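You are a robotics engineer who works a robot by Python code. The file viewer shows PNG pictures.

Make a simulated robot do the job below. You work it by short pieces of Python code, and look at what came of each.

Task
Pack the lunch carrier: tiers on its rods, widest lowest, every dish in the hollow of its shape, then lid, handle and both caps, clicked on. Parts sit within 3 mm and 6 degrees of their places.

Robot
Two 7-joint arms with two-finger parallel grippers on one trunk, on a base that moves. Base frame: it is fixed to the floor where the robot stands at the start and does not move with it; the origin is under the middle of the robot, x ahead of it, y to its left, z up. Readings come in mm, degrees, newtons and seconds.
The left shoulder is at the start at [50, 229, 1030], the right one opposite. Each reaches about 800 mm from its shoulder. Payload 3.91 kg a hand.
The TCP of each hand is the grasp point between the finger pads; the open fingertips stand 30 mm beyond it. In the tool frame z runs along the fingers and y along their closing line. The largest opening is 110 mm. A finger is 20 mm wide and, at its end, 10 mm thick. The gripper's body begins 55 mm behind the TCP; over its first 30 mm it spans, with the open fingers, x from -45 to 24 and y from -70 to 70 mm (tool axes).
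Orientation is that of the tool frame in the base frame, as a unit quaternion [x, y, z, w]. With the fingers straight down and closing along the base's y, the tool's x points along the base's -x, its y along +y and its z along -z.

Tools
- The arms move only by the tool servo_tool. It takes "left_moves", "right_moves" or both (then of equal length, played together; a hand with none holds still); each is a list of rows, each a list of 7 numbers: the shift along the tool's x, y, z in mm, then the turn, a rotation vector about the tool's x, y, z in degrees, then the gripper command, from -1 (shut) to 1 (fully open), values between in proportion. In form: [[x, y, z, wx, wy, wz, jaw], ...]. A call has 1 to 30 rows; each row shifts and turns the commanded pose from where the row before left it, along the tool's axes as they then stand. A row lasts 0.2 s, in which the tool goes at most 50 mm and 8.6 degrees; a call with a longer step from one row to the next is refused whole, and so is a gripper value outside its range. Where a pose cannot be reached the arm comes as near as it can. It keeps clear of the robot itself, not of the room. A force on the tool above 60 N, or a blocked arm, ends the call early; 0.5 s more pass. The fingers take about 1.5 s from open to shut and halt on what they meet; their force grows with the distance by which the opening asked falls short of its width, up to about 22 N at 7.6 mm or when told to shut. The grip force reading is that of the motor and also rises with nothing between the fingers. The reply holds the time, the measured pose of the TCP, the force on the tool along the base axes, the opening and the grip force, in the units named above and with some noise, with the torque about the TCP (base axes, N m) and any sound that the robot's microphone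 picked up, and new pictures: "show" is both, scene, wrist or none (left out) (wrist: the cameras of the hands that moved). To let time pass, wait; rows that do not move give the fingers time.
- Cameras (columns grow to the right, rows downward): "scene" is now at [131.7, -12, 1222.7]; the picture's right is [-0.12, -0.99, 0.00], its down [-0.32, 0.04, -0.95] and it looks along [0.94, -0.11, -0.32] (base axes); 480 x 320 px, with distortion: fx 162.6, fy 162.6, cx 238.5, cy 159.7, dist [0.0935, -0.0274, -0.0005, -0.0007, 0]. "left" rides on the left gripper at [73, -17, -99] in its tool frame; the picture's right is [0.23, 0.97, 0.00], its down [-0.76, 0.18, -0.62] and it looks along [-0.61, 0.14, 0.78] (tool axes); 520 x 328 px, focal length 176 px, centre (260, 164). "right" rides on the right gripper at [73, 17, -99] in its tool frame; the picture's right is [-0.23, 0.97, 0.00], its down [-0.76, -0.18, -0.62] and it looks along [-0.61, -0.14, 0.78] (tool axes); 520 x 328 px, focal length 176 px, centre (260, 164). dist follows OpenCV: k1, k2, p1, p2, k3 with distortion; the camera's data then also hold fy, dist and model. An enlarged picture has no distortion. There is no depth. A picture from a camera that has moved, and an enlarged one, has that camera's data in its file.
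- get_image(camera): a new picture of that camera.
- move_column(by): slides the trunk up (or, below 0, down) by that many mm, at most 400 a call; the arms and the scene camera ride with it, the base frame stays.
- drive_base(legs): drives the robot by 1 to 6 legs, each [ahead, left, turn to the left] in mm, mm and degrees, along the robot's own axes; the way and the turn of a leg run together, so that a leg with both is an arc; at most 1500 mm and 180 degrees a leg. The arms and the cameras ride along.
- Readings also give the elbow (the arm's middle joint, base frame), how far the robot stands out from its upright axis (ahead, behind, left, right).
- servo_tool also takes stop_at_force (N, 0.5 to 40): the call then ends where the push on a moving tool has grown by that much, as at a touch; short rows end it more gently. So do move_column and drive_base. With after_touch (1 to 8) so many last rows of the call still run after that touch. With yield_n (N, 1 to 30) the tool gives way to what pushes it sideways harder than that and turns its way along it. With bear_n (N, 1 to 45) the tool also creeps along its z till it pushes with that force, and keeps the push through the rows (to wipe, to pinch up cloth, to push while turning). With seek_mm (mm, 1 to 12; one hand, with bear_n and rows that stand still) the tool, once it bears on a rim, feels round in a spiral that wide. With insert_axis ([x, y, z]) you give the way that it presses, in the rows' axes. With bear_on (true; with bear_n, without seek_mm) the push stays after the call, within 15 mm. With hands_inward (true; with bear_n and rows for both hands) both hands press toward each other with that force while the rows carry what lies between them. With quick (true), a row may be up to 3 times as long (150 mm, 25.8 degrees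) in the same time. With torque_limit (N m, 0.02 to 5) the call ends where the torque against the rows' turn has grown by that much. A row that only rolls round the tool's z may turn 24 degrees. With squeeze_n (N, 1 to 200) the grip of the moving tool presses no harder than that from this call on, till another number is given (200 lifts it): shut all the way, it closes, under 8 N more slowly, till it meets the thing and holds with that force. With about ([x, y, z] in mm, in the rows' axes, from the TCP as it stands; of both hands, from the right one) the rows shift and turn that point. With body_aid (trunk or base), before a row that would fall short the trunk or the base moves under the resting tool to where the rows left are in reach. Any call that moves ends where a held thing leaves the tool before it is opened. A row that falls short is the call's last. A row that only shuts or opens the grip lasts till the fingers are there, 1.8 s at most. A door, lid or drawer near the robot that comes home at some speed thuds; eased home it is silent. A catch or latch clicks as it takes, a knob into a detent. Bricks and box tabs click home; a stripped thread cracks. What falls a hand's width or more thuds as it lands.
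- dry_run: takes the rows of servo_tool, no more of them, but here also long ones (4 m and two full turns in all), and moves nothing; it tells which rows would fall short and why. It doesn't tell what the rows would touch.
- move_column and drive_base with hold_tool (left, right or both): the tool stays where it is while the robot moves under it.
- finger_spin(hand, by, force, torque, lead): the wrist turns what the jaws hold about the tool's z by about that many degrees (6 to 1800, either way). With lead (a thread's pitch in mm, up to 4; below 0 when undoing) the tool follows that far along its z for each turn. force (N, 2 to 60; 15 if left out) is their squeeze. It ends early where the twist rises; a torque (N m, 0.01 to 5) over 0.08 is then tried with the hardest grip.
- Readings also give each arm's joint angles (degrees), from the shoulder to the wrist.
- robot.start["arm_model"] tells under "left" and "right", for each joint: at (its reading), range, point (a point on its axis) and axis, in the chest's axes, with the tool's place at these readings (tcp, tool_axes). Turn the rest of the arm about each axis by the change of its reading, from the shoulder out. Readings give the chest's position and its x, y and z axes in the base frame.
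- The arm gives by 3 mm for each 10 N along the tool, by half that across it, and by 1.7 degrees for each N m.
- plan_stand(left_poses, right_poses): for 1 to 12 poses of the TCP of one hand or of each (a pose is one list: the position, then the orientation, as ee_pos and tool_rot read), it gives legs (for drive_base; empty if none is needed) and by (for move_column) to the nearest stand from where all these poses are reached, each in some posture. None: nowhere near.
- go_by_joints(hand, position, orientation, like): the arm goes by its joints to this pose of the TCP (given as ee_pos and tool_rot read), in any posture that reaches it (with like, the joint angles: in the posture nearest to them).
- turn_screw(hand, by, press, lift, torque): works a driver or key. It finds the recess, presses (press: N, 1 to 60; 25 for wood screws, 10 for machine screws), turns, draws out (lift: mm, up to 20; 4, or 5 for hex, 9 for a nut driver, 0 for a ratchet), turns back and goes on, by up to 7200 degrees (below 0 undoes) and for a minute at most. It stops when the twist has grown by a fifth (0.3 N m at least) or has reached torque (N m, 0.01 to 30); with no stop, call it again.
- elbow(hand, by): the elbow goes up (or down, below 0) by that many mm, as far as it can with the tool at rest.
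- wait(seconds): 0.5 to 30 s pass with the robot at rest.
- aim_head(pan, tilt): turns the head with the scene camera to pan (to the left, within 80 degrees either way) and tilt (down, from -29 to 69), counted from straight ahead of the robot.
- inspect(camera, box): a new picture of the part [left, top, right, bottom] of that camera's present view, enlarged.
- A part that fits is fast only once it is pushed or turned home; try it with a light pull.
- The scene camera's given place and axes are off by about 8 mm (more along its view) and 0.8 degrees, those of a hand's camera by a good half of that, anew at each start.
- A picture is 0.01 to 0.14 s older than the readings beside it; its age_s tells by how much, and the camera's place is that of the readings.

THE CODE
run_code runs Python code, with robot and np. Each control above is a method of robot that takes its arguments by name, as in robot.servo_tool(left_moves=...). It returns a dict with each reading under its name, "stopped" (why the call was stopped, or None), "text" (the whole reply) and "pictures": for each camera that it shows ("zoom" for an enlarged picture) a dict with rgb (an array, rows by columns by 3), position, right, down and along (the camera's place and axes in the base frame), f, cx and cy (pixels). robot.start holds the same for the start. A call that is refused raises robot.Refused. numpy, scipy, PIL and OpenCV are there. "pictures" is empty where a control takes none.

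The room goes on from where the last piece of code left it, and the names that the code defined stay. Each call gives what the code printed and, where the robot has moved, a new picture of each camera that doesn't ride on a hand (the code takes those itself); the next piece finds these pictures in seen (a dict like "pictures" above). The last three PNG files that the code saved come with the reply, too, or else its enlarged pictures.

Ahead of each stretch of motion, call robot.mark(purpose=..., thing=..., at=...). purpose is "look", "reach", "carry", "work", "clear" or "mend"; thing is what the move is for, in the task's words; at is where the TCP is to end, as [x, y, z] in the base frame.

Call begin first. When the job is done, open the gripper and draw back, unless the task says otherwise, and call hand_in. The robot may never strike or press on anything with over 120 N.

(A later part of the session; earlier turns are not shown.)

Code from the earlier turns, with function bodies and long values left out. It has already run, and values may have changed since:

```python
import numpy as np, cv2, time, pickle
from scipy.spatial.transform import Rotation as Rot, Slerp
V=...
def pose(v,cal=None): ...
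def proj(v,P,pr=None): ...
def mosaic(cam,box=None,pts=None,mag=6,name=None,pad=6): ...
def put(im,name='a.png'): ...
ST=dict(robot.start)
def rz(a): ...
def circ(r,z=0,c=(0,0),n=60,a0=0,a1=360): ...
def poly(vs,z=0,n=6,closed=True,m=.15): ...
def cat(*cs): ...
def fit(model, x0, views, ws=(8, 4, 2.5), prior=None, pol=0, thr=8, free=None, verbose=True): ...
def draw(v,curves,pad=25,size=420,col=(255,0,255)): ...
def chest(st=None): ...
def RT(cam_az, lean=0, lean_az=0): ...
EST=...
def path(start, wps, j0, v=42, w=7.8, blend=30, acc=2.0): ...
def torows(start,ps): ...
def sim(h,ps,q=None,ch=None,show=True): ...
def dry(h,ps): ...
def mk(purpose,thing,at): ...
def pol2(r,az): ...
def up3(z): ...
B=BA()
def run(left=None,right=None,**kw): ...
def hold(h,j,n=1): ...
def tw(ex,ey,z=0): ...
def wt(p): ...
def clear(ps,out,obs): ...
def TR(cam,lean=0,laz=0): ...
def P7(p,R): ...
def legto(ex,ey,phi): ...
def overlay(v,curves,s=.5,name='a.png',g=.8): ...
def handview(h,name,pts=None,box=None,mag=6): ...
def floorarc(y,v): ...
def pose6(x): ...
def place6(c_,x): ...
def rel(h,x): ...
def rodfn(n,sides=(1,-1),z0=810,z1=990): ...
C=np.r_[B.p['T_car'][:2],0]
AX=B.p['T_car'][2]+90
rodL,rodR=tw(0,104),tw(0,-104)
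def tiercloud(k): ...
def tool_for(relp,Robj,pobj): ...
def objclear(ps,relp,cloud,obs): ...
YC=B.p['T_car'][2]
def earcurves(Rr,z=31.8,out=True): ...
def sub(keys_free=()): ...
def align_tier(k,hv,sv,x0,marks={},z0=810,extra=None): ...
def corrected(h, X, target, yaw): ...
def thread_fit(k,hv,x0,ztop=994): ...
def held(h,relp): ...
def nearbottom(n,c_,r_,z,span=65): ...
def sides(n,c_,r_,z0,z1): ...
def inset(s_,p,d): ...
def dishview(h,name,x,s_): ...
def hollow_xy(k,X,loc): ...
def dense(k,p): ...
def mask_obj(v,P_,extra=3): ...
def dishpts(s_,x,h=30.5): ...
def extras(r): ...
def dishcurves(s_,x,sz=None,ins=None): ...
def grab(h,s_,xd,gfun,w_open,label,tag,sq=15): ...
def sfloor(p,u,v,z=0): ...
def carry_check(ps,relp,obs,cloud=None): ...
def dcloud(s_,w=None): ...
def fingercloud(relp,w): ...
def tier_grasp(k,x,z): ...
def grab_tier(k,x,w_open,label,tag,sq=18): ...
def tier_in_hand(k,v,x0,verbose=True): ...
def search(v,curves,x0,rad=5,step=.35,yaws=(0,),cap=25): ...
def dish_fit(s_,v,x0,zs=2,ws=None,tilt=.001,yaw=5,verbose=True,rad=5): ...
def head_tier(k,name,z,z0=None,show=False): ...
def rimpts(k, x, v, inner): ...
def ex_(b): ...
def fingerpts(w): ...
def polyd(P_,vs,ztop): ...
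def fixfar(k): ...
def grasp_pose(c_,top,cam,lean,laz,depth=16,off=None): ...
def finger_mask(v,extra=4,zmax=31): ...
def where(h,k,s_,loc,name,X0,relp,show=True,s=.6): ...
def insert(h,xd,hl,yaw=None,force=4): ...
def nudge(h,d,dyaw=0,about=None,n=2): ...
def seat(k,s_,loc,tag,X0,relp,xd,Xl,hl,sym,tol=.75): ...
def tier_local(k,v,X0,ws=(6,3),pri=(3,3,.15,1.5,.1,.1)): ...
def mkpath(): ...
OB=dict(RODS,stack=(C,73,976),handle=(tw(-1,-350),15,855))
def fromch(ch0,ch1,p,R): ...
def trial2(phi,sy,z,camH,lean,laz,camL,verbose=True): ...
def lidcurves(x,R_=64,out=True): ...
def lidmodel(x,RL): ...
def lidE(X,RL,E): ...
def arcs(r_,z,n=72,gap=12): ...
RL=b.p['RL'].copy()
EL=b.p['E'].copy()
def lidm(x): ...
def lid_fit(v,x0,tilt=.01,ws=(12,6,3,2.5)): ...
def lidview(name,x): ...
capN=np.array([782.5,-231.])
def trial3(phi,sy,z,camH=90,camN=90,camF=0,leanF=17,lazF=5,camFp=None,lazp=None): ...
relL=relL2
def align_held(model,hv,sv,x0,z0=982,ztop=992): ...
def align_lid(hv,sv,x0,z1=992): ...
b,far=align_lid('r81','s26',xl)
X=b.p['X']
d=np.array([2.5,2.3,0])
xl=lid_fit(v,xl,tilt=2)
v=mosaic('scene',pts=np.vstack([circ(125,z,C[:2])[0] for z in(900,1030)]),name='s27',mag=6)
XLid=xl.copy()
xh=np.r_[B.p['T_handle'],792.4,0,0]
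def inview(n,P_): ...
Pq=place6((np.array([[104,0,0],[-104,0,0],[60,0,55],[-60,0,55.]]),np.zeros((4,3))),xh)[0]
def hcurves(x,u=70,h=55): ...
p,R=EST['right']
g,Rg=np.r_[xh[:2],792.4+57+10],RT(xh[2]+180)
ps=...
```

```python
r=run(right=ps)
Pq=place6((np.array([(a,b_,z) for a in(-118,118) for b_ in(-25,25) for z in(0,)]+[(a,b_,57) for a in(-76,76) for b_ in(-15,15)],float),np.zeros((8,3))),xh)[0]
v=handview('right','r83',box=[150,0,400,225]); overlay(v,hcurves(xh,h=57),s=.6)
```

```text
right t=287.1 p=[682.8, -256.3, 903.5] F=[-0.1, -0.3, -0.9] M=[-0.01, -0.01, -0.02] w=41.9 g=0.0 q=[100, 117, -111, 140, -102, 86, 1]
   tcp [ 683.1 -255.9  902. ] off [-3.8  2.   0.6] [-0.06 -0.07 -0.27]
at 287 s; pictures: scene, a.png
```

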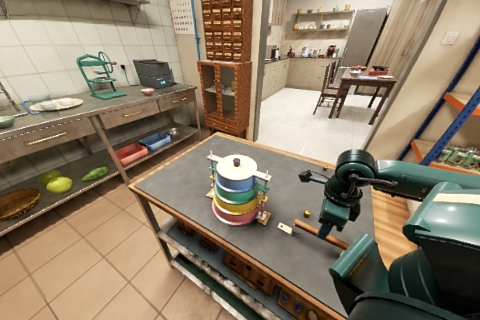

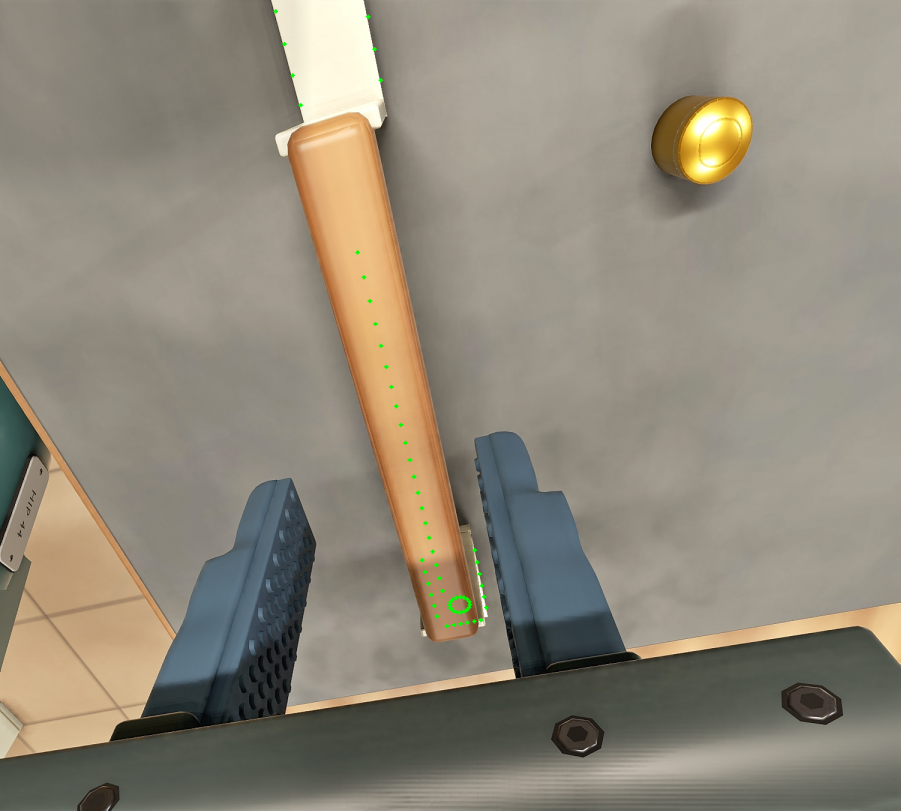

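```python
v=mosaic('scene',pts=np.vstack([tw(a,b_,z) for a in(-30,110) for b_ in(-410,-160) for z in(787,860)]),name='s28',mag=6)
def tang(cp,cs,r_):
    # extreme tangent points from 2D point cp to circles cs of radius r_
    m=np.mean(cs,0)-cp; a0=np.arctan2(m[1],m[0]); out=[]
    for s in(1,-1):
        best=None
        for c_ in cs:
            d=c_-cp; L_=np.linalg.norm(d); a=(np.arctan2(d[1],d[0])-a0+np.pi)%(2*np.pi)-np.pi+s*np.arcsin(r_/L_)
            if best is None or s*a>s*best[0]: best=(a,cp+np.sqrt(L_**2-r_**2)*np.array([np.cos(a+a0),np.sin(a+a0)]))
        out.append(best[1])
    return out
def line3(a,b_,n): 
    a=np.array(a,float); b_=np.array(b_,float); t=np.linspace(0,1,n)[:,None]; return a+t*(b_-a),np.tile((b_-a)/np.linalg.norm(b_-a),(n,1))
def barsil(n,X,G,x0=-65,x1=65,ends=()):
    a,L,h,hb,r_=G[:5]; R_,t=pose6(X); cp=R_.T@(pose(V[n])[0]-t)
    cs=[np.array([s*(a-r_),z]) for s in(1,-1) for z in(h-r_,hb+r_)]
    o=[line3((x0,y,z),(x1,y,z),16) for y,z in tang(cp[1:],cs,r_)]
    if ends:
        cs=[np.array([s*(L-r_),z]) for s in(1,-1) for z in(h-r_,hb+r_)]
        for x,z in tang(cp[[0,2]],cs,r_):
            if np.sign(x) in ends: o.append(line3((x,-4,z),(x,4,z),6))
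    return place6(cat(*o),X)
def feet(X,ss=(1,-1),u=80,holes=True,end=True):
    o=[]
    for s in ss:
        if holes: o.append(circ(EL[0],0,(s*104.1,0),16))
        o+=[line3((s*u,t*11.04,0),(s*113,t*11.04,0),7) for t in(1,-1)]
        if end: o.append(line3((s*115.1,-9,0),(s*115.1,9,0),5))
    return place6(cat(*o),X)
b=sub(); b.add('X',xh,sig=[3,3,2,1.5,.01,.01]); b.add('G',[9,75,57,43,3.5],sig=[2,3,4,4,.7])
for n,ss in(('s21',(1,-1)),('s24',(-1,)),('s28',(-1,)),('r1',(1,-1)),('s0',(1,-1))):
    b.edge(n,['X'],(lambda ss:lambda X:place6(cat(*[circ(EL[0],0,(s*104.1,0),16) for s in ss]),X))(ss),thr=12,name='holes')
    b.edge(n,['X','G'],(lambda n,ss:lambda X,G:barsil(n,X,G,-65,(65 if len(ss)==2 else -10)))(n,ss),thr=12,name='bar')
b.edge('s21',['X'],lambda X:feet(X,holes=False),thr=15,name='feet')
b.edge('r83',['X'],lambda X:feet(X,(-1,),holes=False,end=False),thr=15,name='feet')
b.edge('r83',['X','G'],lambda X,G:barsil('r83',X,G,ends=(1,-1)),thr=12,name='bar')
for w_ in(14,8,4,2.5): b.refresh(w_); b.solve(3,cs=max(1,w_/4))
b.show(['X','G','v_']); b.resid()
for n in('s21','s24','s28','r83'): V[n]['adj']=b.p['v_'+n].copy()
X=b.p['X']; G=b.p['G']
overlay(V['r83'],[feet(X),barsil('r83',X,G,ends=(1,-1))],s=.6); put(draw(V['s21'],[feet(X),barsil('s21',X,G,ends=(1,-1))],size=900,col=(0,255,0)),'b.png')
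```

```text
X [686.75, -257.81, -100.73, 792.48, 0.0, -0.0] +- [0.61, 0.55, 0.04, 0.66, 0.01, 0.01]
G [8.96, 70.68, 59.07, 43.29, 4.08] +- [0.07, 0.41, 0.3, 0.3, 0.49]
v_s21 [0.2, -0.16, -0.22, -0.01, 0.0, 0.02] +- [0.76, 0.72, 0.79, 0.05, 0.05, 0.05]
v_s24 [-0.14, 0.07, 0.07, 0.0, 0.0, 0.0] +- [0.91, 0.74, 1.01, 0.06, 0.05, 0.06]
v_s28 [-0.14, 0.09, 0.08, 0.0, 0.0, 0.0] +- [0.91, 0.74, 1.01, 0.06, 0.05, 0.06]
v_r1 [-0.56, -0.13, 0.77, -0.0, 0.01, -0.01] +- [0.67, 0.67, 0.85, 0.04, 0.04, 0.04]
v_s0 [0.73, 0.15, -0.67, -0.01, 0.0, 0.03] +- [0.94, 0.8, 0.82, 0.05, 0.05, 0.05]
v_r83 [-0.06, -0.03, -0.08, -0.0, -0.01, -0.01] +- [0.64, 0.64, 0.86, 0.04, 0.04, 0.04]
{'s21:holes': (32, 0.74), 's21:bar': (32, 0.04), 's24:holes': (16, 0.69), 's24:bar': (32, 0.03), 's28:holes': (16, 0.67), 's28:bar': (32, 0.02), 'r1:holes': (31, 0.71), 'r1:bar': (29, 0.12), 's0:holes': (32, 0.52), 's0:bar': (31, 0.09), 's21:feet': (37, 0.13), 'r83:feet': (7, 0.08), 'r83:bar': (44, 0.09)}
at 287 s; pictures: a.png, b.png
```

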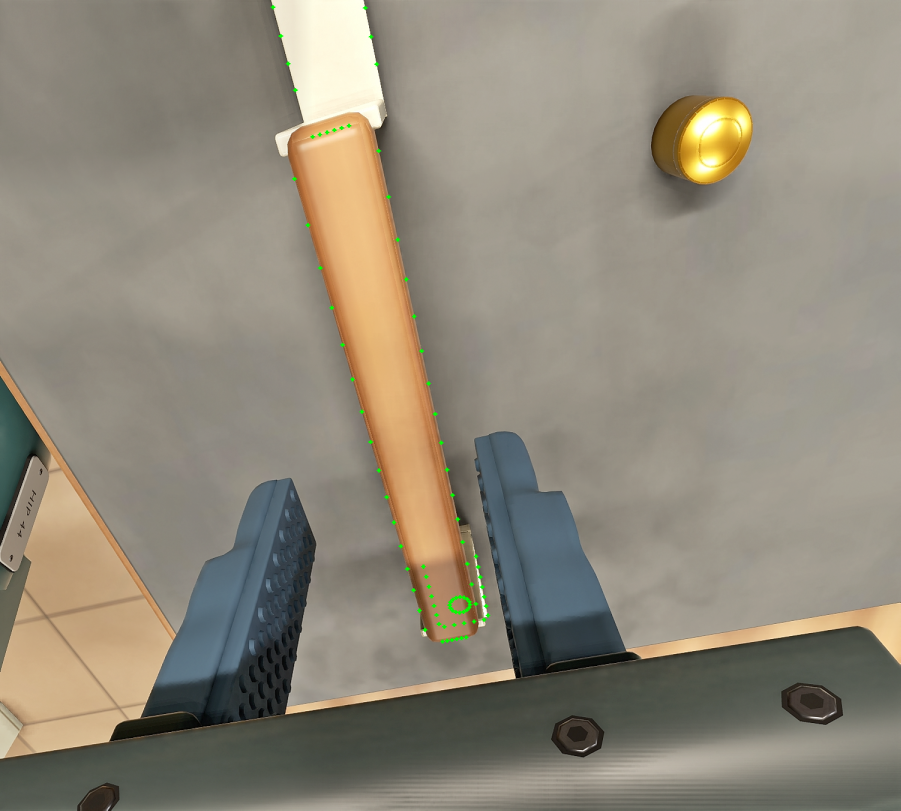

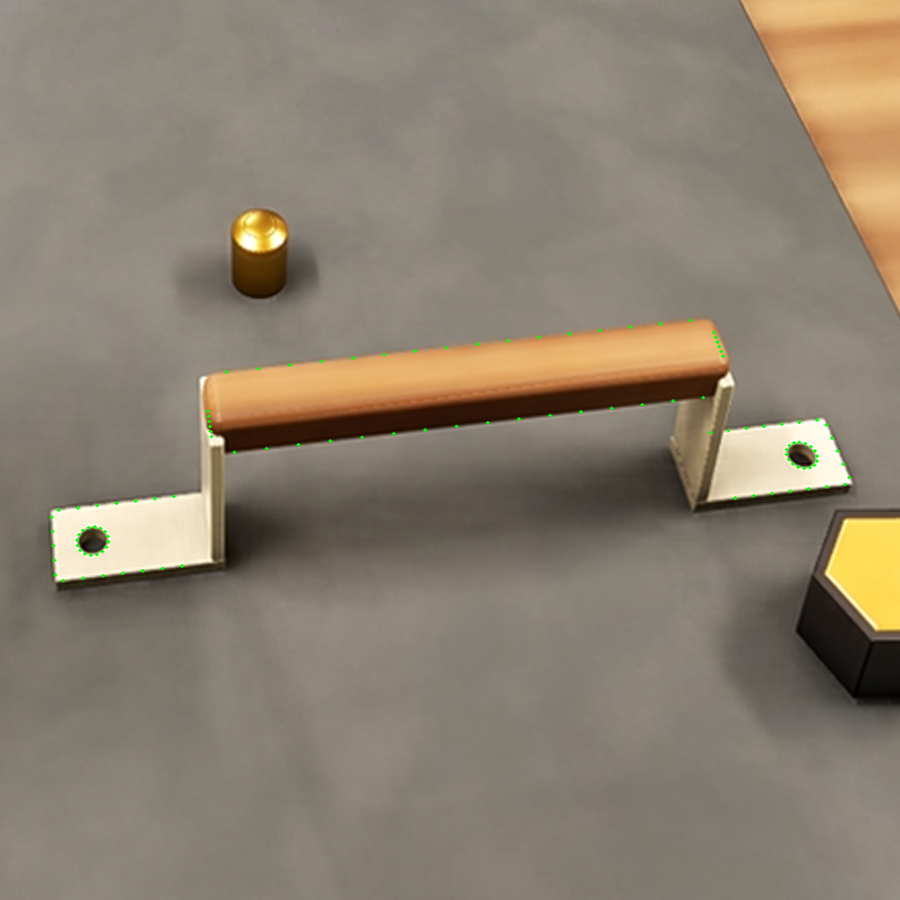

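```python
b.p['G'][1]=73; b.add('rh',[4.1],sig=[.5])
for blk in b.blocks:
    if blk['name'].endswith('holes'):
        n=blk['edge'][0]; ss=(1,-1) if n in('s21','r1','s0') else (-1,)
        blk['keys']=blk['keys']+['rh']; blk['edge']=(n,(lambda ss:lambda X,rh:place6(cat(*[circ(rh[0],0,(s*104.1,0),16) for s in ss]),X))(ss))+blk['edge'][2:]
for w_ in(6,4,2.5): b.refresh(w_); b.solve(3,cs=max(1,w_/4))
b.show(['X','G','rh','v_r83']); b.resid()
for n in('s21','s24','s28','r83'): V[n]['adj']=b.p['v_'+n].copy()
XH=b.p['X'].copy(); GH=b.p['G'].copy(); RH=b.p['rh'][0]
o1=overlay(V['r83'],[feet(XH),barsil('r83',XH,GH,ends=(1,-1))],s=.5)
# cap
def capsil(n,c_,K,z0=787.5):
    return cat(sides(n,c_[:2],K[0],z0+2,z0+K[1]-2),nearbottom(n,c_[:2],K[0],z0))
b2=sub(); b2.add('c',capN,sig=[4,4]); b2.add('K',[8,20,4,24],sig=[1.5,3,1.5,3]); b2.add('z0',[787.8],sig=[.7])
for n in('s21','s24','s28','r83'):
    b2.edge(n,['c','K','z0'],(lambda n:lambda c_,K,z0:capsil(n,c_,K,z0[0]))(n),thr=10,name='cap')
    b2.pri['v_'+n]=(V[n]['adj'].copy(),np.array([.3,.3,.3,.02,.02,.02]))
for w_ in(16,8,4,2.5): b2.refresh(w_); b2.solve(3,cs=max(1,w_/4))
b2.show(['c','K','z0']) if False else print(b2.p['c'],b2.p['K'],b2.p['z0']); b2.resid()
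cN=b2.p['c']; K=b2.p['K']
put(np.hstack([draw(V[n],[capsil(n,cN,K,b2.p['z0'][0]),circ(K[0],787.8+K[1],cN,n=20),circ(K[2],787.8+K[3],cN,n=12)],size=400,col=(0,255,0)) for n in('s21','s28','r83')]),'b.png')
```

```text
X [686.67, -257.79, -100.73, 792.78, 0.0, 0.0] +- [0.6, 0.59, 0.04, 0.65, 0.01, 0.01]
G [8.94, 73.2, 59.0, 43.19, 4.07] +- [0.07, 1.23, 0.3, 0.3, 0.49]
v_r83 [-0.11, 0.31, -0.13, -0.0, -0.01, -0.01] +- [0.64, 1.1, 0.89, 0.04, 0.04, 0.03]
rh [3.92] +- [0.07]
{'s21:holes': (32, 0.07), 's21:bar': (32, 0.04), 's24:holes': (16, 0.03), 's24:bar': (32, 0.02), 's28:holes': (16, 0.06), 's28:bar': (32, 0.02), 'r1:holes': (32, 0.17), 'r1:bar': (29, 0.13), 's0:holes': (31, 0.16), 's0:bar': (31, 0.08), 's21:feet': (37, 0.11), 'r83:feet': (7, 0.03), 'r83:bar': (38, 0.08)}
[ 783.26 -230.78] [ 8.69 19.99  4.   24.  ] [787.8]
{'s21:cap': (26, 0.19), 's24:cap': (26, 0.15), 's28:cap': (26, 0.18), 'r83:cap': (24, 0.6)}
at 287 s; pictures: a.png, b.png
```

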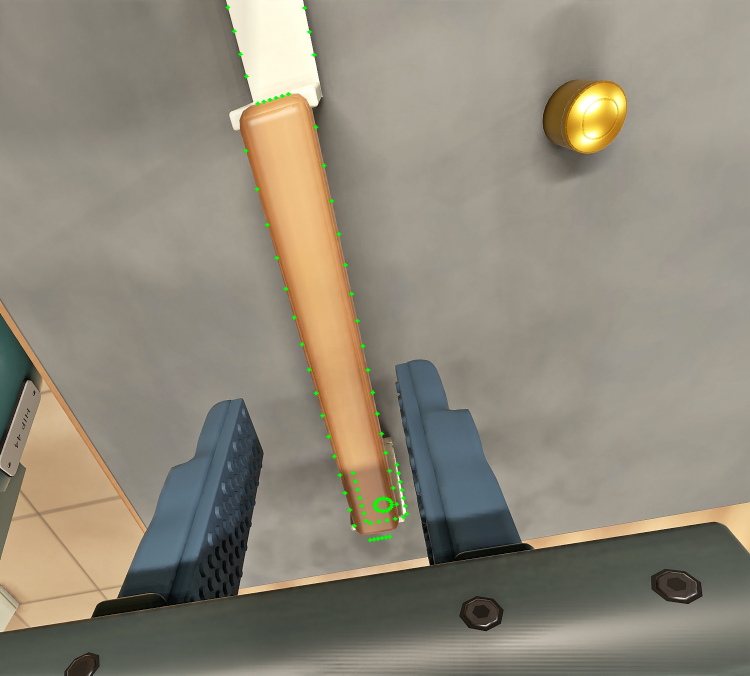

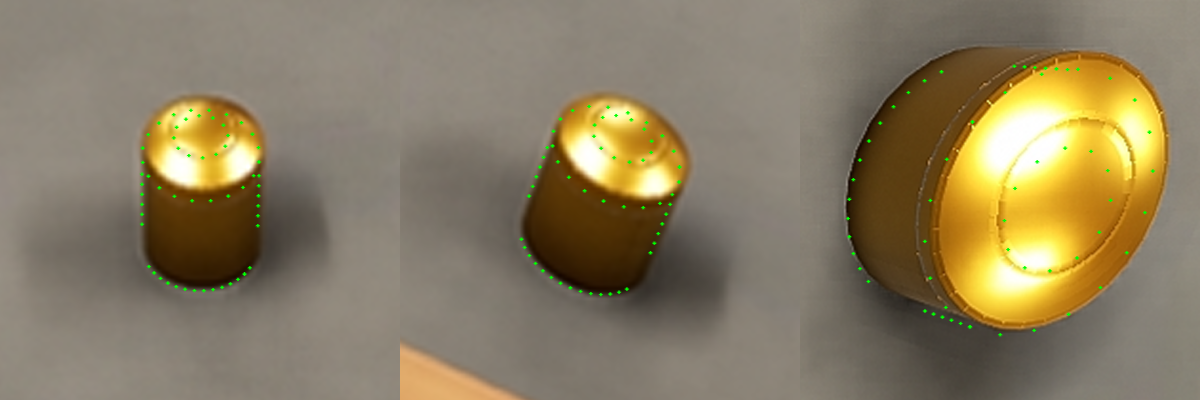

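```python
def farrim(n,c_,r_,z,span=60):
    cp=pose(V[n])[0]; a0=np.arctan2(c_[1]-cp[1],c_[0]-cp[0]); a=a0+np.radians(np.linspace(-span,span,12))
    return np.c_[c_[0]+r_*np.cos(a),c_[1]+r_*np.sin(a),0*a+z],np.c_[-np.sin(a),np.cos(a),0*a]
b.p['G'][1]=72; b.p['v_r83'][1]-=1.0
b.add('c',cN,sig=[4,4]); b.add('K',[9,22],sig=[1.5,3]); b.add('z0',[787.8],sig=[.7])
for n in('s21','s24','s28','r83'):
    b.edge(n,['c','K','z0'],(lambda n:lambda c_,K,z0:cat(capsil(n,c_,K,z0[0]),farrim(n,c_,K[0],z0[0]+K[1])) if n=='r83' else capsil(n,c_,K,z0[0]))(n),thr=10,name='cap')
for w_ in(8,6,4,2.5): b.refresh(w_); b.solve(3,cs=max(1,w_/4))
b.show(['X','G','rh','v_r83','K','z0']); print(b.p['c']); b.resid()
for n in('s21','s24','s28','r83'): V[n]['adj']=b.p['v_'+n].copy()
XH=b.p['X'].copy(); GH=b.p['G'].copy(); cN=b.p['c'].copy(); K=b.p['K'].copy(); z0=b.p['z0'][0]
o1=overlay(V['r83'],[feet(XH),barsil('r83',XH,GH,ends=(1,-1))],s=.5)
put(np.hstack([draw(V[n],[capsil(n,cN,K,z0),circ(K[0],z0+K[1],cN,n=20),circ(5,z0+25,cN,n=12)],size=400,col=(0,255,0)) for n in('s21','s28','r83')]),'b.png')
```

```text
X [686.76, -257.54, -100.74, 792.54, 0.0, 0.0] +- [0.58, 0.54, 0.04, 0.5, 0.01, 0.01]
G [8.99, 71.97, 59.01, 43.19, 4.17] +- [0.05, 0.21, 0.3, 0.3, 0.48]
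v_r83 [-0.17, -0.62, 0.25, -0.01, -0.0, -0.0] +- [0.59, 0.57, 0.69, 0.04, 0.04, 0.03]
rh [3.92] +- [0.07]
K [8.93, 21.65] +- [0.06, 0.36]
z0 [787.91] +- [0.53]
[ 783.49 -230.99]
{'s21:holes': (32, 0.09), 's21:bar': (32, 0.03), 's24:holes': (16, 0.03), 's24:bar': (32, 0.02), 's28:holes': (16, 0.04), 's28:bar': (32, 0.02), 'r1:holes': (32, 0.17), 'r1:bar': (29, 0.18), 's0:holes': (31, 0.17), 's0:bar': (31, 0.09), 's21:feet': (37, 0.12), 'r83:feet': (7, 0.1), 'r83:bar': (44, 0.14), 's21:cap': (26, 0.07), 's24:cap': (26, 0.05), 's28:cap': (26, 0.07), 'r83:cap': (37, 0.24)}
at 287 s; pictures: a.png, b.png
```

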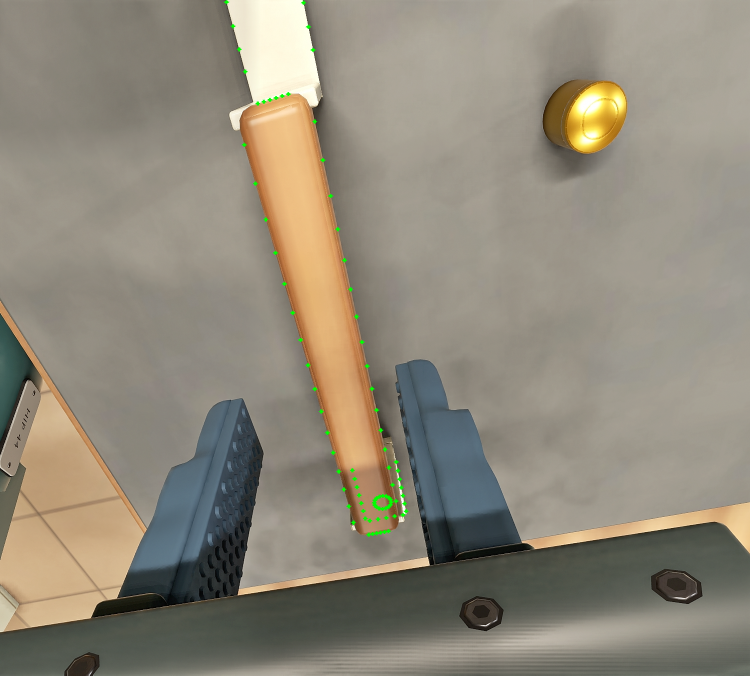

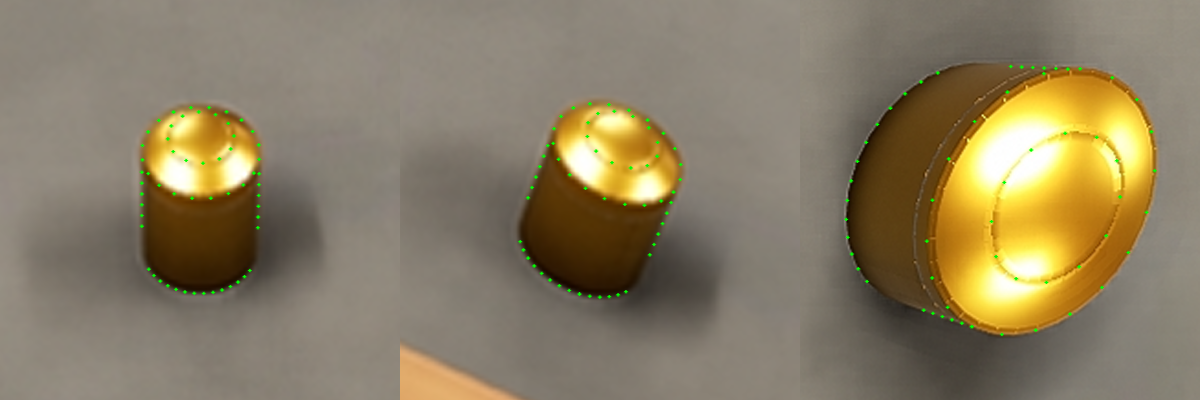

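```python
KC=K.copy(); ZM=z0
def handle_fit(v,x0,tilt=.01,zs=1.5,ws=(8,4,2.5),ends=(1,)):
    v.pop('adj',None); n=v['name'] if 'name' in v else [k for k in V if V[k] is v][0]
    return fit(lambda x,v:[barsil(n,x,GH,-55,65,ends=ends)+(0,),feet(x,(-1,),u=76,holes=False,end=False)+(0,)],x0,[v],ws=ws,thr=12,prior=[3,3,3,zs,tilt,tilt])
a=V['r83']['adj']; xh=XH.copy(); xh[[0,1,3]]-=a[:3]
g,Rg=np.r_[xh[:2],xh[3]+68],RT(xh[2]+180); mk('reach','handle',g)
r=run(right=path(EST['right'],[(g+up3(22),Rg,38),(g,Rg,36)],42,v=22))
v=handview('right','r84',box=[150,0,400,225]); xh=handle_fit(v,xh,ends=(1,-1),ws=(12,8,4,2.5)); print(rel('right',xh)[0])
overlay(v,[feet(xh),barsil('r84',xh,GH,ends=(1,-1))],s=.5)
```

```text
right t=288.3 p=[688.3, -257.8, 861.0] F=[0.4, -0.4, 0.2] M=[0.0, -0.05, 0.0] w=36.5 g=0.0 q=[98, 115, -119, 137, -109, 77, 1]
   tcp [ 686.7 -257.2  859.4] off [-0.3 -0.3 -0.8] [ 0.02 -0.06  0.07]
fit [685.6, -256.7, -100.83, 791.67, 0.0, 0.0] n [38] / 58 med 0.10
[ 0.3  -1.21 67.78]
at 288 s; pictures: scene, a.png
```

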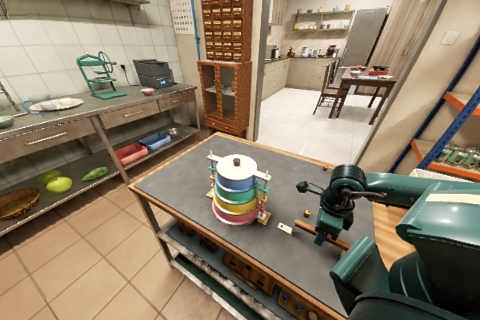

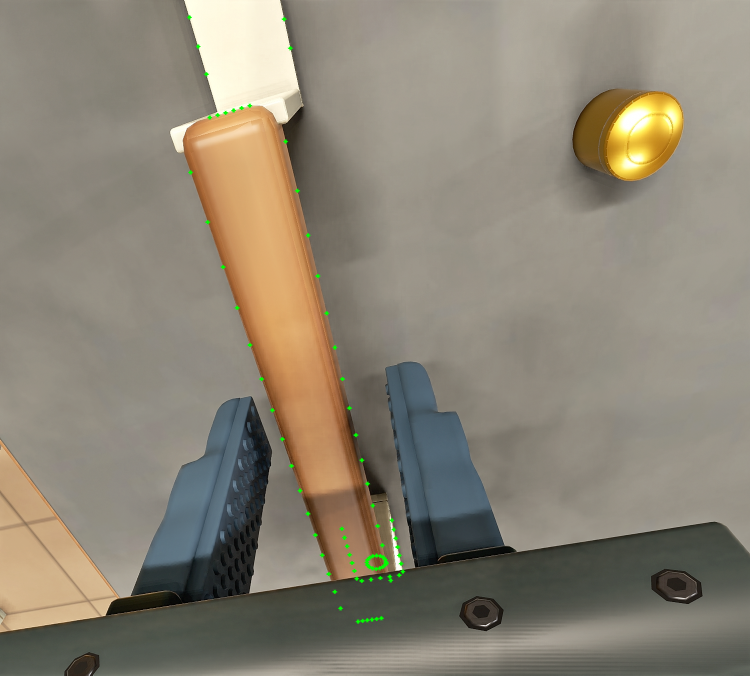

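```python
mk('work','grip the handle',EST['right'][0]); r=run(right=hold('right',0),squeeze_n=200)
v=handview('right','r85',box=[150,0,400,225]); xh[:2]+=EST['right'][1][:2,1]*((EST['right'][0]-xh[[0,1,3]])@EST['right'][1][:,1]); xh=handle_fit(v,xh,tilt=.5,ends=(-1,),ws=(12,8,4,2.5)); relH=rel('right',xh); print(relH[0],np.degrees(Rot.from_matrix(relH[1]@np.diag([-1,1,-1.])).as_rotvec()))
overlay(v,[feet(xh),barsil('r85',xh,GH,ends=(1,-1))],s=.5)
hcloud=np.array([(s*a,t*11,-4.5) for s in(1,-1) for a in(70,80,90,104,115) for t in(1,0,-1)],float)
pt,Rt=tool_for(relH,rz(YC),np.r_[C[:2],1013.5]); p,R=EST['right']
ps=path((p,R),[(p+up3(120),R,0),(tw(0,-235,1096),Rt,0),(pt+up3(14)+pol2(25,AX-90),Rt,0),(pt,Rt,0)],0)
print(objclear(ps,relH,hcloud,OB)); ok=carry_check(ps,relH,OB)
```

```text
right t=289.0 p=[688.3, -257.7, 860.9] F=[-0.2, -0.1, 0.0] M=[0.03, 0.03, -0.04] w=17.3 g=21.9 q=[98, 115, -119, 137, -109, 77, 1]
   tcp [ 686.6 -257.2  859.3] off [-0.   0.  -0.1] [ 0.01  0.02 -0.01]
fit [686.81, -256.84, -100.73, 791.69, 0.03, -0.22] n [28] / 52 med 0.05
[ 0.37  0.08 67.65] [-0.18  0.03  0.05]
[60, 60, 60, 56, 43, 28, 16, 21, 23, 18, 18, 21, 13, 6]
 sim right 14 rows err 0.1 margin 1 [ 95.  54. -74.  96. -85. 109.  18.] elbow [ 756. -262. 1170.]
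tool/rodR 68@0, tool/stack 102@0, fore/rodR 130@0 | j2 [115, 117, 117, 115, 110, 103, 97, 90, 82, 75, 67, 61, 56, 54]
 dry: every row is in reach
at 289 s; pictures: scene, a.png
```

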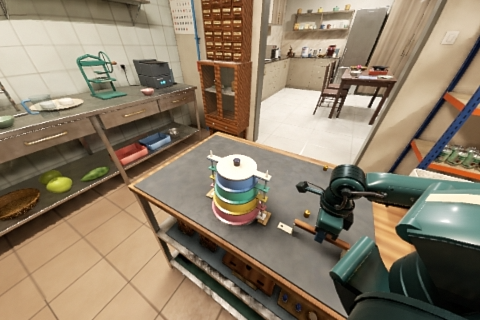

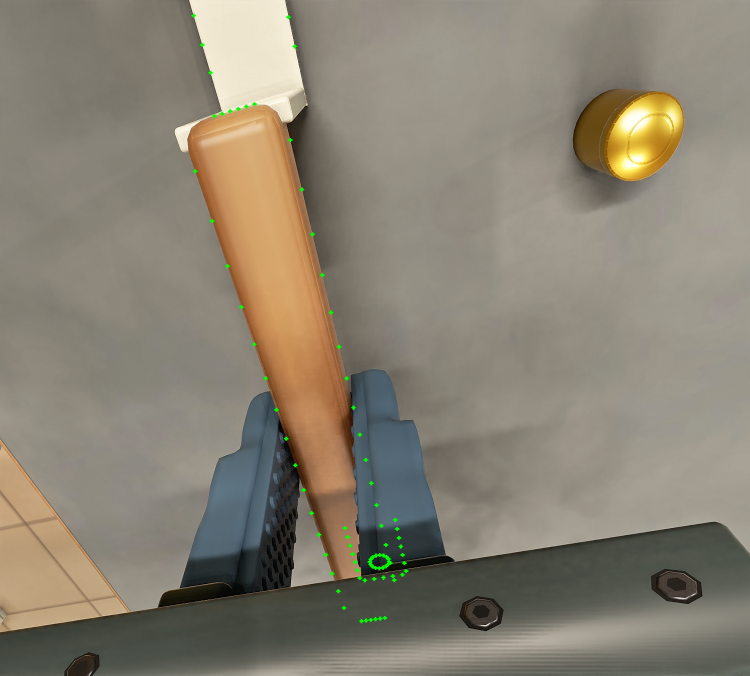

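```python
pt,Rt=tool_for(relH,rz(YC),np.r_[C[:2],1014.5]); p,R=EST['right']; mk('carry','handle',pt-up3(30))
ps=path((p,R),[(p+up3(45),R,0),(tw(14,-280,990),R,0),(tw(8,-255,1103),Rt,0),(pt+up3(17)+pol2(22,AX-90),Rt,0),(pt,Rt,0)],0)
print(objclear(ps,relH,hcloud,OB))
if carry_check(ps,relH,OB):
    r=run(right=ps)
    xh=held('right',relH); v=handview('right','r86',box=[110,0,420,225]); xh=handle_fit(v,xh,tilt=.5,ends=(-1,)); print(rel('right',xh)[0])
    overlay(v,[feet(xh),barsil('r86',xh,GH,ends=(1,-1))]+lidm(XLid),s=.5)
    v=mosaic('scene',pts=np.vstack([circ(125,z,C[:2])[0] for z in(900,1075)]),name='s29',mag=6); overlay(v,[feet(xh),lidE(XLid,RL,EL),rodfn('s29',z0=983,z1=995)(B.p['T_car'],B.p['half'],B.p['rr'])],s=1.5,name='b.png')
```

```text
[60, 59, 58, 56, 48, 40, 32, 27, 27, 24, 23, 25, 16, 7]
 sim right 14 rows err 0.0 margin 0 [ 92.  54. -70.  96. -86. 111.  18.] elbow [ 757. -259. 1162.]
tool/rodR 68@0, tool/stack 102@0, fore/rodR 130@0 | j2 [115, 117, 117, 115, 110, 106, 100, 91, 82, 75, 67, 60, 55, 53]
 dry: every row is in reach
right t=294.0 p=[738.0, 20.5, 1083.9] F=[0.3, 0.3, -1.4] M=[-0.03, 0.04, -0.01] w=17.3 g=22.0 q=[-37, 137, 37, 95, -54, 78, 6]
   tcp [ 736.7   19.7 1082.7] off [-0.7 -0.8  0.6] [-0.11 -0.02  0.06]
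Traceback (most recent call last):
  File "code149", line 6, in <module>
    xh=held('right',relH); v=handview('right','r86',box=[110,0,420,225]); xh=handle_fit(v,xh,tilt=.5,ends=(-1,)); print(rel('right',xh)[0])
                                                                             ~~~~~~~~~~^^^^^^^^^^^^^^^^^^^^^^^^^
  File "code147", line 4, in handle_fit
    return fit(lambda x,v:[barsil(n,x,GH,-55,65,ends=ends)+(0,),feet(x,(-1,),u=76,holes=False,end=False)+(0,)],x0,[v],ws=ws,thr=12,prior=[3,3,3,zs,tilt,tilt])
ValueError: operands could not be broadcast together with shapes (44,2) (38,2)
at 294 s; pictures: scene, 1925_zoom.png, 1926_zoom.png, 1927_zoom.png
```

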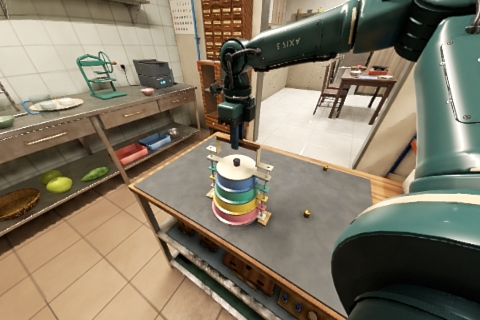

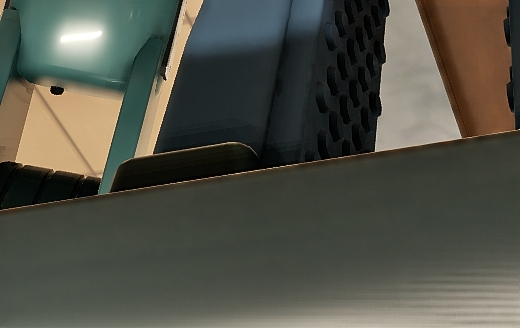

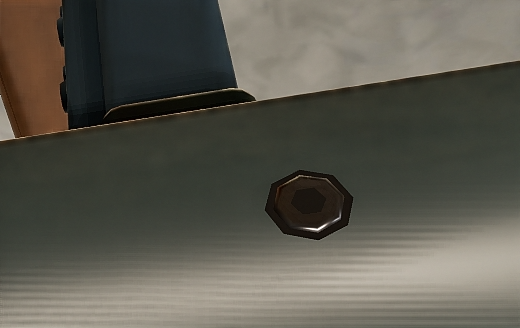

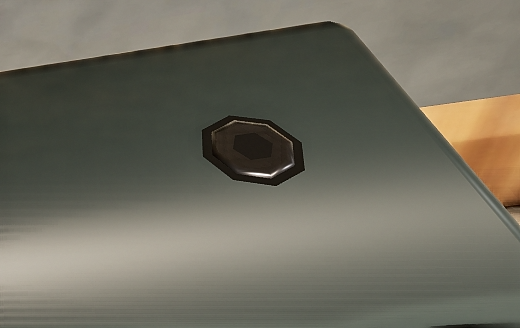

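```python
def barsil(n,X,G,x0=-65,x1=65,ends=()):
    a,L,h,hb,r_=G[:5]; R_,t=pose6(X); cp=R_.T@(pose(V[n])[0]-t)
    cs=[np.array([s*(a-r_),z]) for s in(1,-1) for z in(h-r_,hb+r_)]
    o=[line3((x0,y,z),(x1,y,z),16) for y,z in tang(cp[1:],cs,r_)]
    for s in ends:
        x,z=max(tang(cp[[0,2]],[np.array([s*(L-r_),h-r_])],r_),key=lambda q:s*q[0]); o.append(line3((x,-4,z),(x,4,z),6))
    return place6(cat(*o),X)
xh=held('right',relH); v=V['r86']; xh=handle_fit(v,xh,tilt=.5,ends=(-1,)); print(rel('right',xh)[0])
overlay(v,[feet(xh),barsil('r86',xh,GH,ends=(1,-1))]+lidm(XLid),s=.5)
v=mosaic('scene',pts=np.vstack([circ(125,z,C[:2])[0] for z in(900,1075)]),name='s29',mag=6); overlay(v,[feet(xh),lidE(XLid,RL,EL),rodfn('s29',z0=983,z1=995)(B.p['T_car'],B.p['half'],B.p['rr'])],s=1.5,name='b.png')
print(ST['right_elbow'] if 'right_elbow' in ST else [k for k in ST if 'elbow' in k], ST['chest position'])
```

```text
fit [736.43, 19.76, -100.0, 1015.07, -0.18, 0.15] n [28] / 52 med 0.04
[ 0.22 -0.08 67.65]
[701.2, -273.0, 1323.7] [230.8, -195.5, 1147.9]
at 294 s; pictures: a.png, b.png
```

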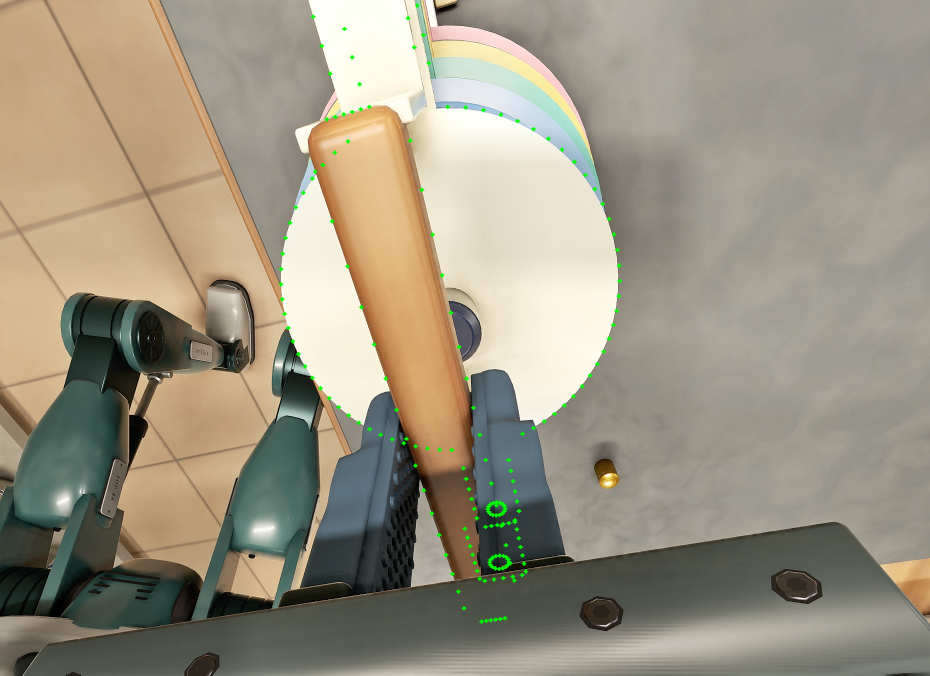

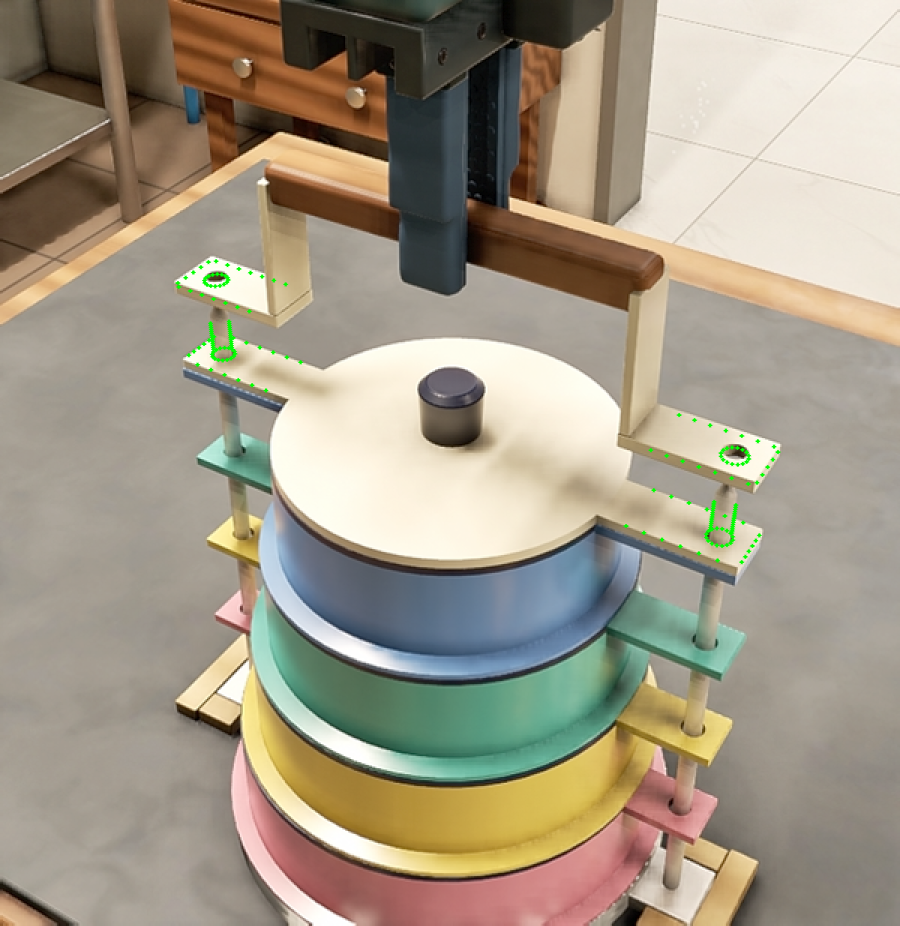

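```python
def arcsel(r_,z,a0,a1,n):
    a=np.radians(np.linspace(a0,a1,n)); return np.c_[r_*np.cos(a),r_*np.sin(a),0*a+z],np.c_[-np.sin(a),np.cos(a),0*a]
def align_handle(hv,sv,x0):
    b=sub(); b.add('X',x0,sig=[10,10,5,10,.6,.6]); b.add('XL',XLid,sig=[.8,.8,.3,.8,.05,.05])
    for n in(hv,sv): V[n].pop('adj',None)
    b.edge(hv,['X'],lambda X:cat(barsil(hv,X,GH,-55,65,ends=(-1,)),feet(X,(-1,),u=76,holes=False,end=False)),thr=12,name='bar')
    b.edge(hv,['XL'],lambda X:place6(cat(arcsel(RL[0],0,45,120,16),arcsel(RL[0],0,-120,-50,14),arcsel(RL[0],0,125,165,8)),X),thr=8,name='disc')
    b.edge(sv,['X'],lambda X:place6(cat(circ(RH,0,(104.1,0),16),circ(RH,0,(-104.1,0),16),line3((85,11.04,0),(113,11.04,0),7),line3((-113,11.04,0),(-100,11.04,0),4),line3((-115.1,-9,0),(-115.1,9,0),5)),X),thr=15,name='holes')
    b.edge(sv,['XL'],lambda X:place6(cat(arcsel(RL[0],0,100,170,14),line3((72,11.04,0),(95,11.04,0),6),line3((-95,11.04,0),(-72,11.04,0),6),line3((-115.1,-9,0),(-115.1,9,0),5)),X),thr=15,name='lid')
    b.edge(sv,['T_car','half','rr'],rodfn(sv,z0=810,z1=993),thr=10,name='rod')
    for w_ in(6,4,2.5): b.refresh(w_); b.solve(3,cs=max(1,w_/4))
    b.show(['X','v_']); b.resid(); print('offset to rods',b.p['X'][:3]-B.p['T_car'])
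    for n in(hv,sv): V[n]['adj']=b.p['v_'+n].copy()
    return b
b=align_handle('r86','s29',xh)
overlay(V['s29'],[feet(b.p['X']),lidE(b.p['XL'],RL,EL),place6(arcs(RL[0],0),b.p['XL']),rodfn('s29',z0=983,z1=995)(B.p['T_car'],B.p['half'],B.p['rr'])],s=1.5,name='b.png')
```

```text
X [736.69, 19.93, -99.98, 1015.98, -0.23, 0.16] +- [0.52, 0.26, 0.07, 0.61, 0.09, 0.12]
XL [737.76, 21.04, -100.07, 979.61, 0.01, 0.15] +- [0.5, 0.29, 0.18, 0.6, 0.05, 0.05]
v_r86 [0.24, 0.22, 0.77, 0.0, 0.0, -0.0] +- [0.51, 0.29, 0.61, 0.04, 0.04, 0.04]
v_s29 [-0.16, 0.05, -0.37, -0.02, 0.01, 0.01] +- [0.6, 0.49, 0.73, 0.05, 0.05, 0.05]
{'r86:bar': (28, 0.05), 'r86:disc': (37, 0.09), 's29:holes': (48, 0.13), 's29:lid': (30, 0.1), 's29:rod': (43, 0.23)}
offset to rods [-0.57 -0.88  0.09]
at 294 s; pictures: b.png
```

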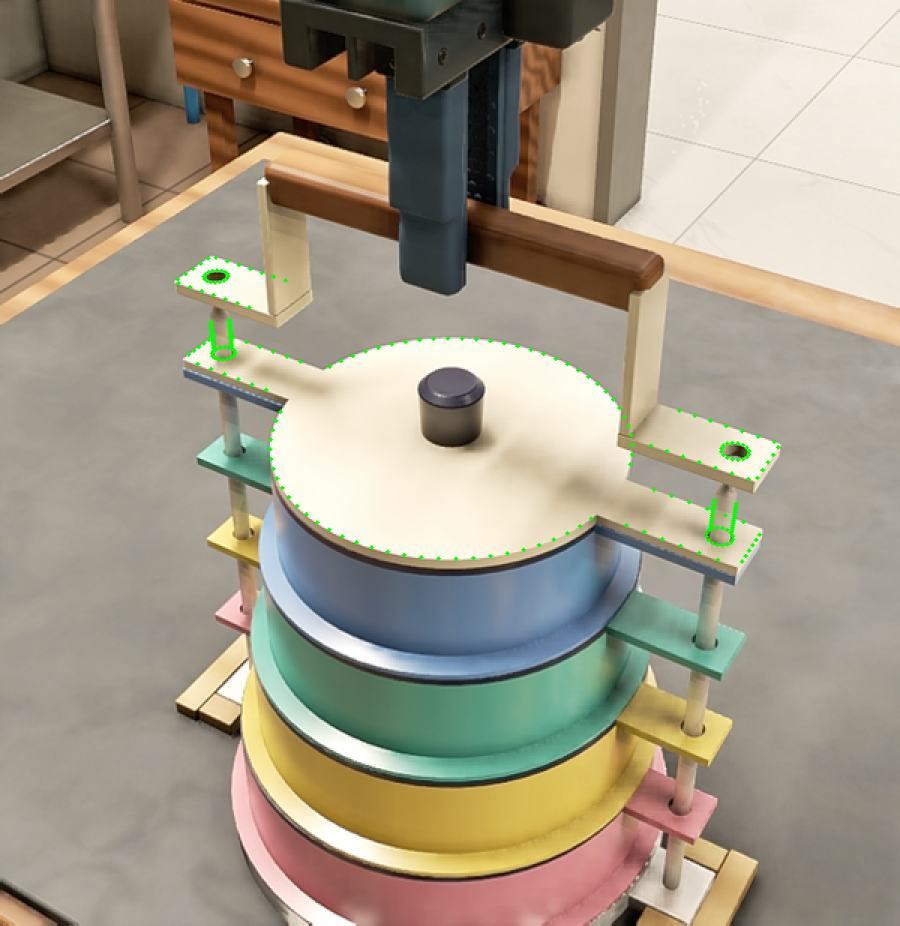

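```python
X=b.p['X']; p,R=EST['right']; d=np.array([.55,.9,0])
mk('carry','handle',p+d+up3(984.3-X[3]))
r=run(right=[(p+d+up3(z-X[3]),R,0) for z in(1012,1008,1004,1000,996,992,988,985,982.5,981)],stop_at_force=5)
xh=held('right',relH); v=handview('right','r87',box=[110,0,420,225]); xh=handle_fit(v,xh,tilt=.5,ends=(-1,)); print(rel('right',xh)[0])
v=mosaic('scene',pts=np.vstack([circ(125,z,C[:2])[0] for z in(900,1075)]),name='s30',mag=6); overlay(v,[],s=1.5,name='b.png')
```

```text
STOPPED: stopped in row 10 (right hand): the force on the tool changed by as much as was asked; the comm
right t=296.6 p=[738.6, 20.3, 1052.2] F=[-0.8, -0.6, 0.8] M=[0.01, 0.02, 0.02] w=17.3 g=22.0 q=[-40, 137, 35, 97, -56, 73, 7]
   tcp [ 739.1   20.2 1051.9] off [ 1.9 -0.3  4.1] [ 0.26  0.14 -0.06]
fit [738.42, 20.57, -100.12, 984.29, 0.1, 0.65] n [28] / 52 med 0.07
[ 0.1  -0.38 67.6 ]
at 297 s; pictures: scene, b.png
```

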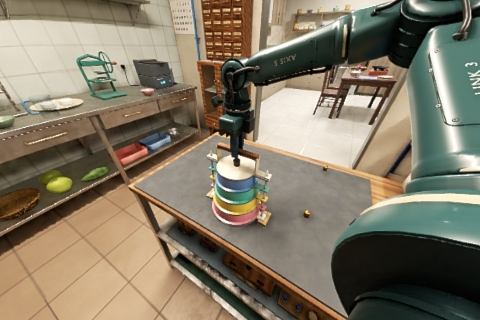

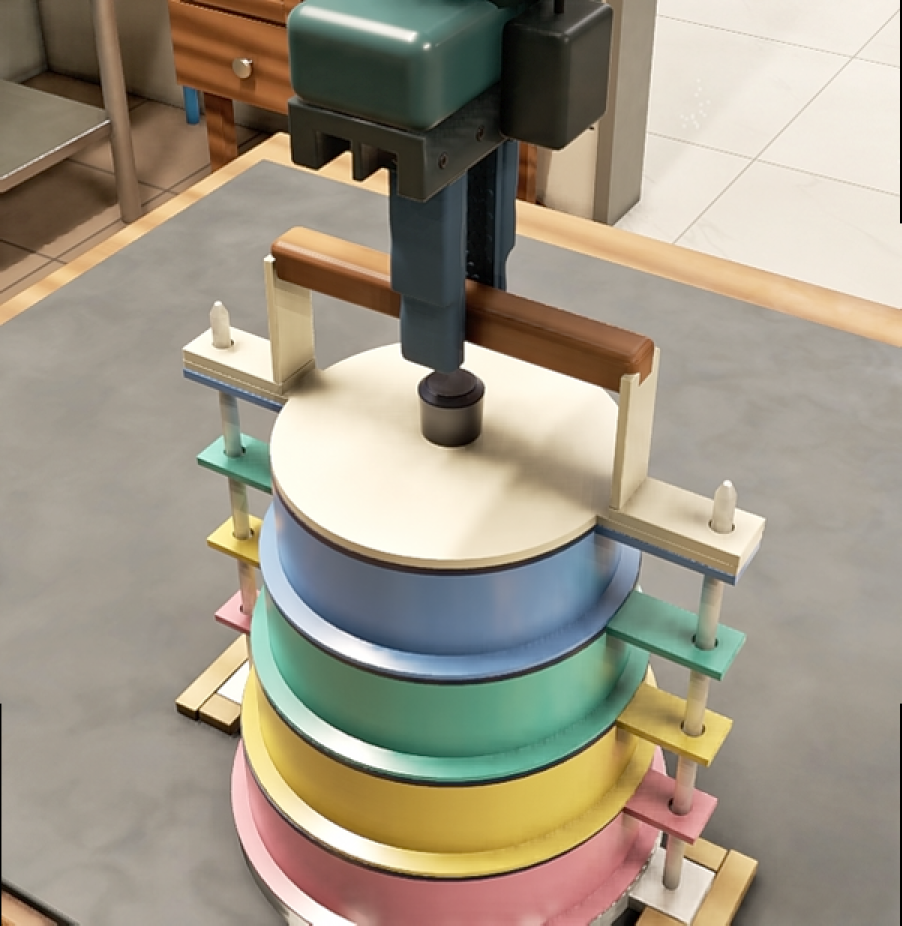

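```python
XHs=np.r_[C[:2],YC,984.3,0,0]
for i,e in enumerate(np.linspace(-62,62,7)): OB['bar%d'%i]=(tw(0,e),12.5,1043.5)
q0=np.array(ST['right_joint angles']); p,R=EST['right']; ch=chest()
gN,RN=grasp_pose(cN,ZM+25,90+AX,0,0,19)
def toN(p,R): return path((p,R),[(p+up3(40),R,34),(tw(60,-110,1075),RN,36),(gN+up3(120),RN,36),(gN+up3(40),RN,36)],34)
ps=toN(p,R); q,o=sim('right',ps); print([np.round(a[0]).astype(int).tolist() for a in o[::2]]); print(clear(ps,o,OB)); dry('right',ps)
ps2=ps+path((gN+up3(40),RN),[(gN,RN,36)],36)
hovL=np.r_[rodL[:2],1003+5+36]
ps3=path((gN,RN),[(gN+up3(80),RN,0),(tw(110,-100,1040),RN,0),(tw(60,70,1075),RN,0),(hovL+up3(20),RN,0),(hovL,RN,0)],0)
q,o=sim('right',ps2+ps3); print([np.round(a[0]).astype(int).tolist() for a in o[len(ps)::2]]); print(clear(ps2+ps3,o,OB)); 
print(robot.dry_run(right_moves=torows(EST['right'],(ps2+ps3)[1::2]))['text'])
```

```text
sim right 12 rows err 0.1 margin 3 [ -31.   60.   32.  117. -114.   99.  -16.] elbow [ 638. -492. 1017.]
[[-38, 137, 36, 96, -55, 75, 6], [-30, 129, 32, 101, -58, 80, 4], [-18, 114, 23, 108, -67, 86, 1], [3, 82, 12, 116, -90, 107, 0], [-27, 67, 40, 119, -103, 110, -10], [-31, 61, 34, 118, -112, 101, -15]]
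tool/bar0 69@5, tool/rodR 76@6, tool/bar1 78@0
 dry: every row is in reach
 sim right 30 rows err 0.1 margin 0 [-64. 146.  60.  71. -65.  84.   6.] elbow [ 716. -174. 1258.]
[[-32, 60, 31, 116, -114, 97, -16], [-31, 59, 26, 114, -117, 93, -17], [-32, 61, 34, 117, -112, 100, -15], [-22, 73, 30, 115, -102, 103, -8], [-17, 103, 14, 107, -79, 84, -5], [-30, 120, 25, 96, -65, 79, -7], [-41, 134, 33, 85, -56, 78, -7], [-50, 146, 38, 71, -50, 79, -7], [-63, 147, 60, 71, -64, 85, 5]]
tool/bar0 50@21, tool/rodR 55@19, tool/bar6 56@29
every row is in reach
at 297 s; pictures: scene
```

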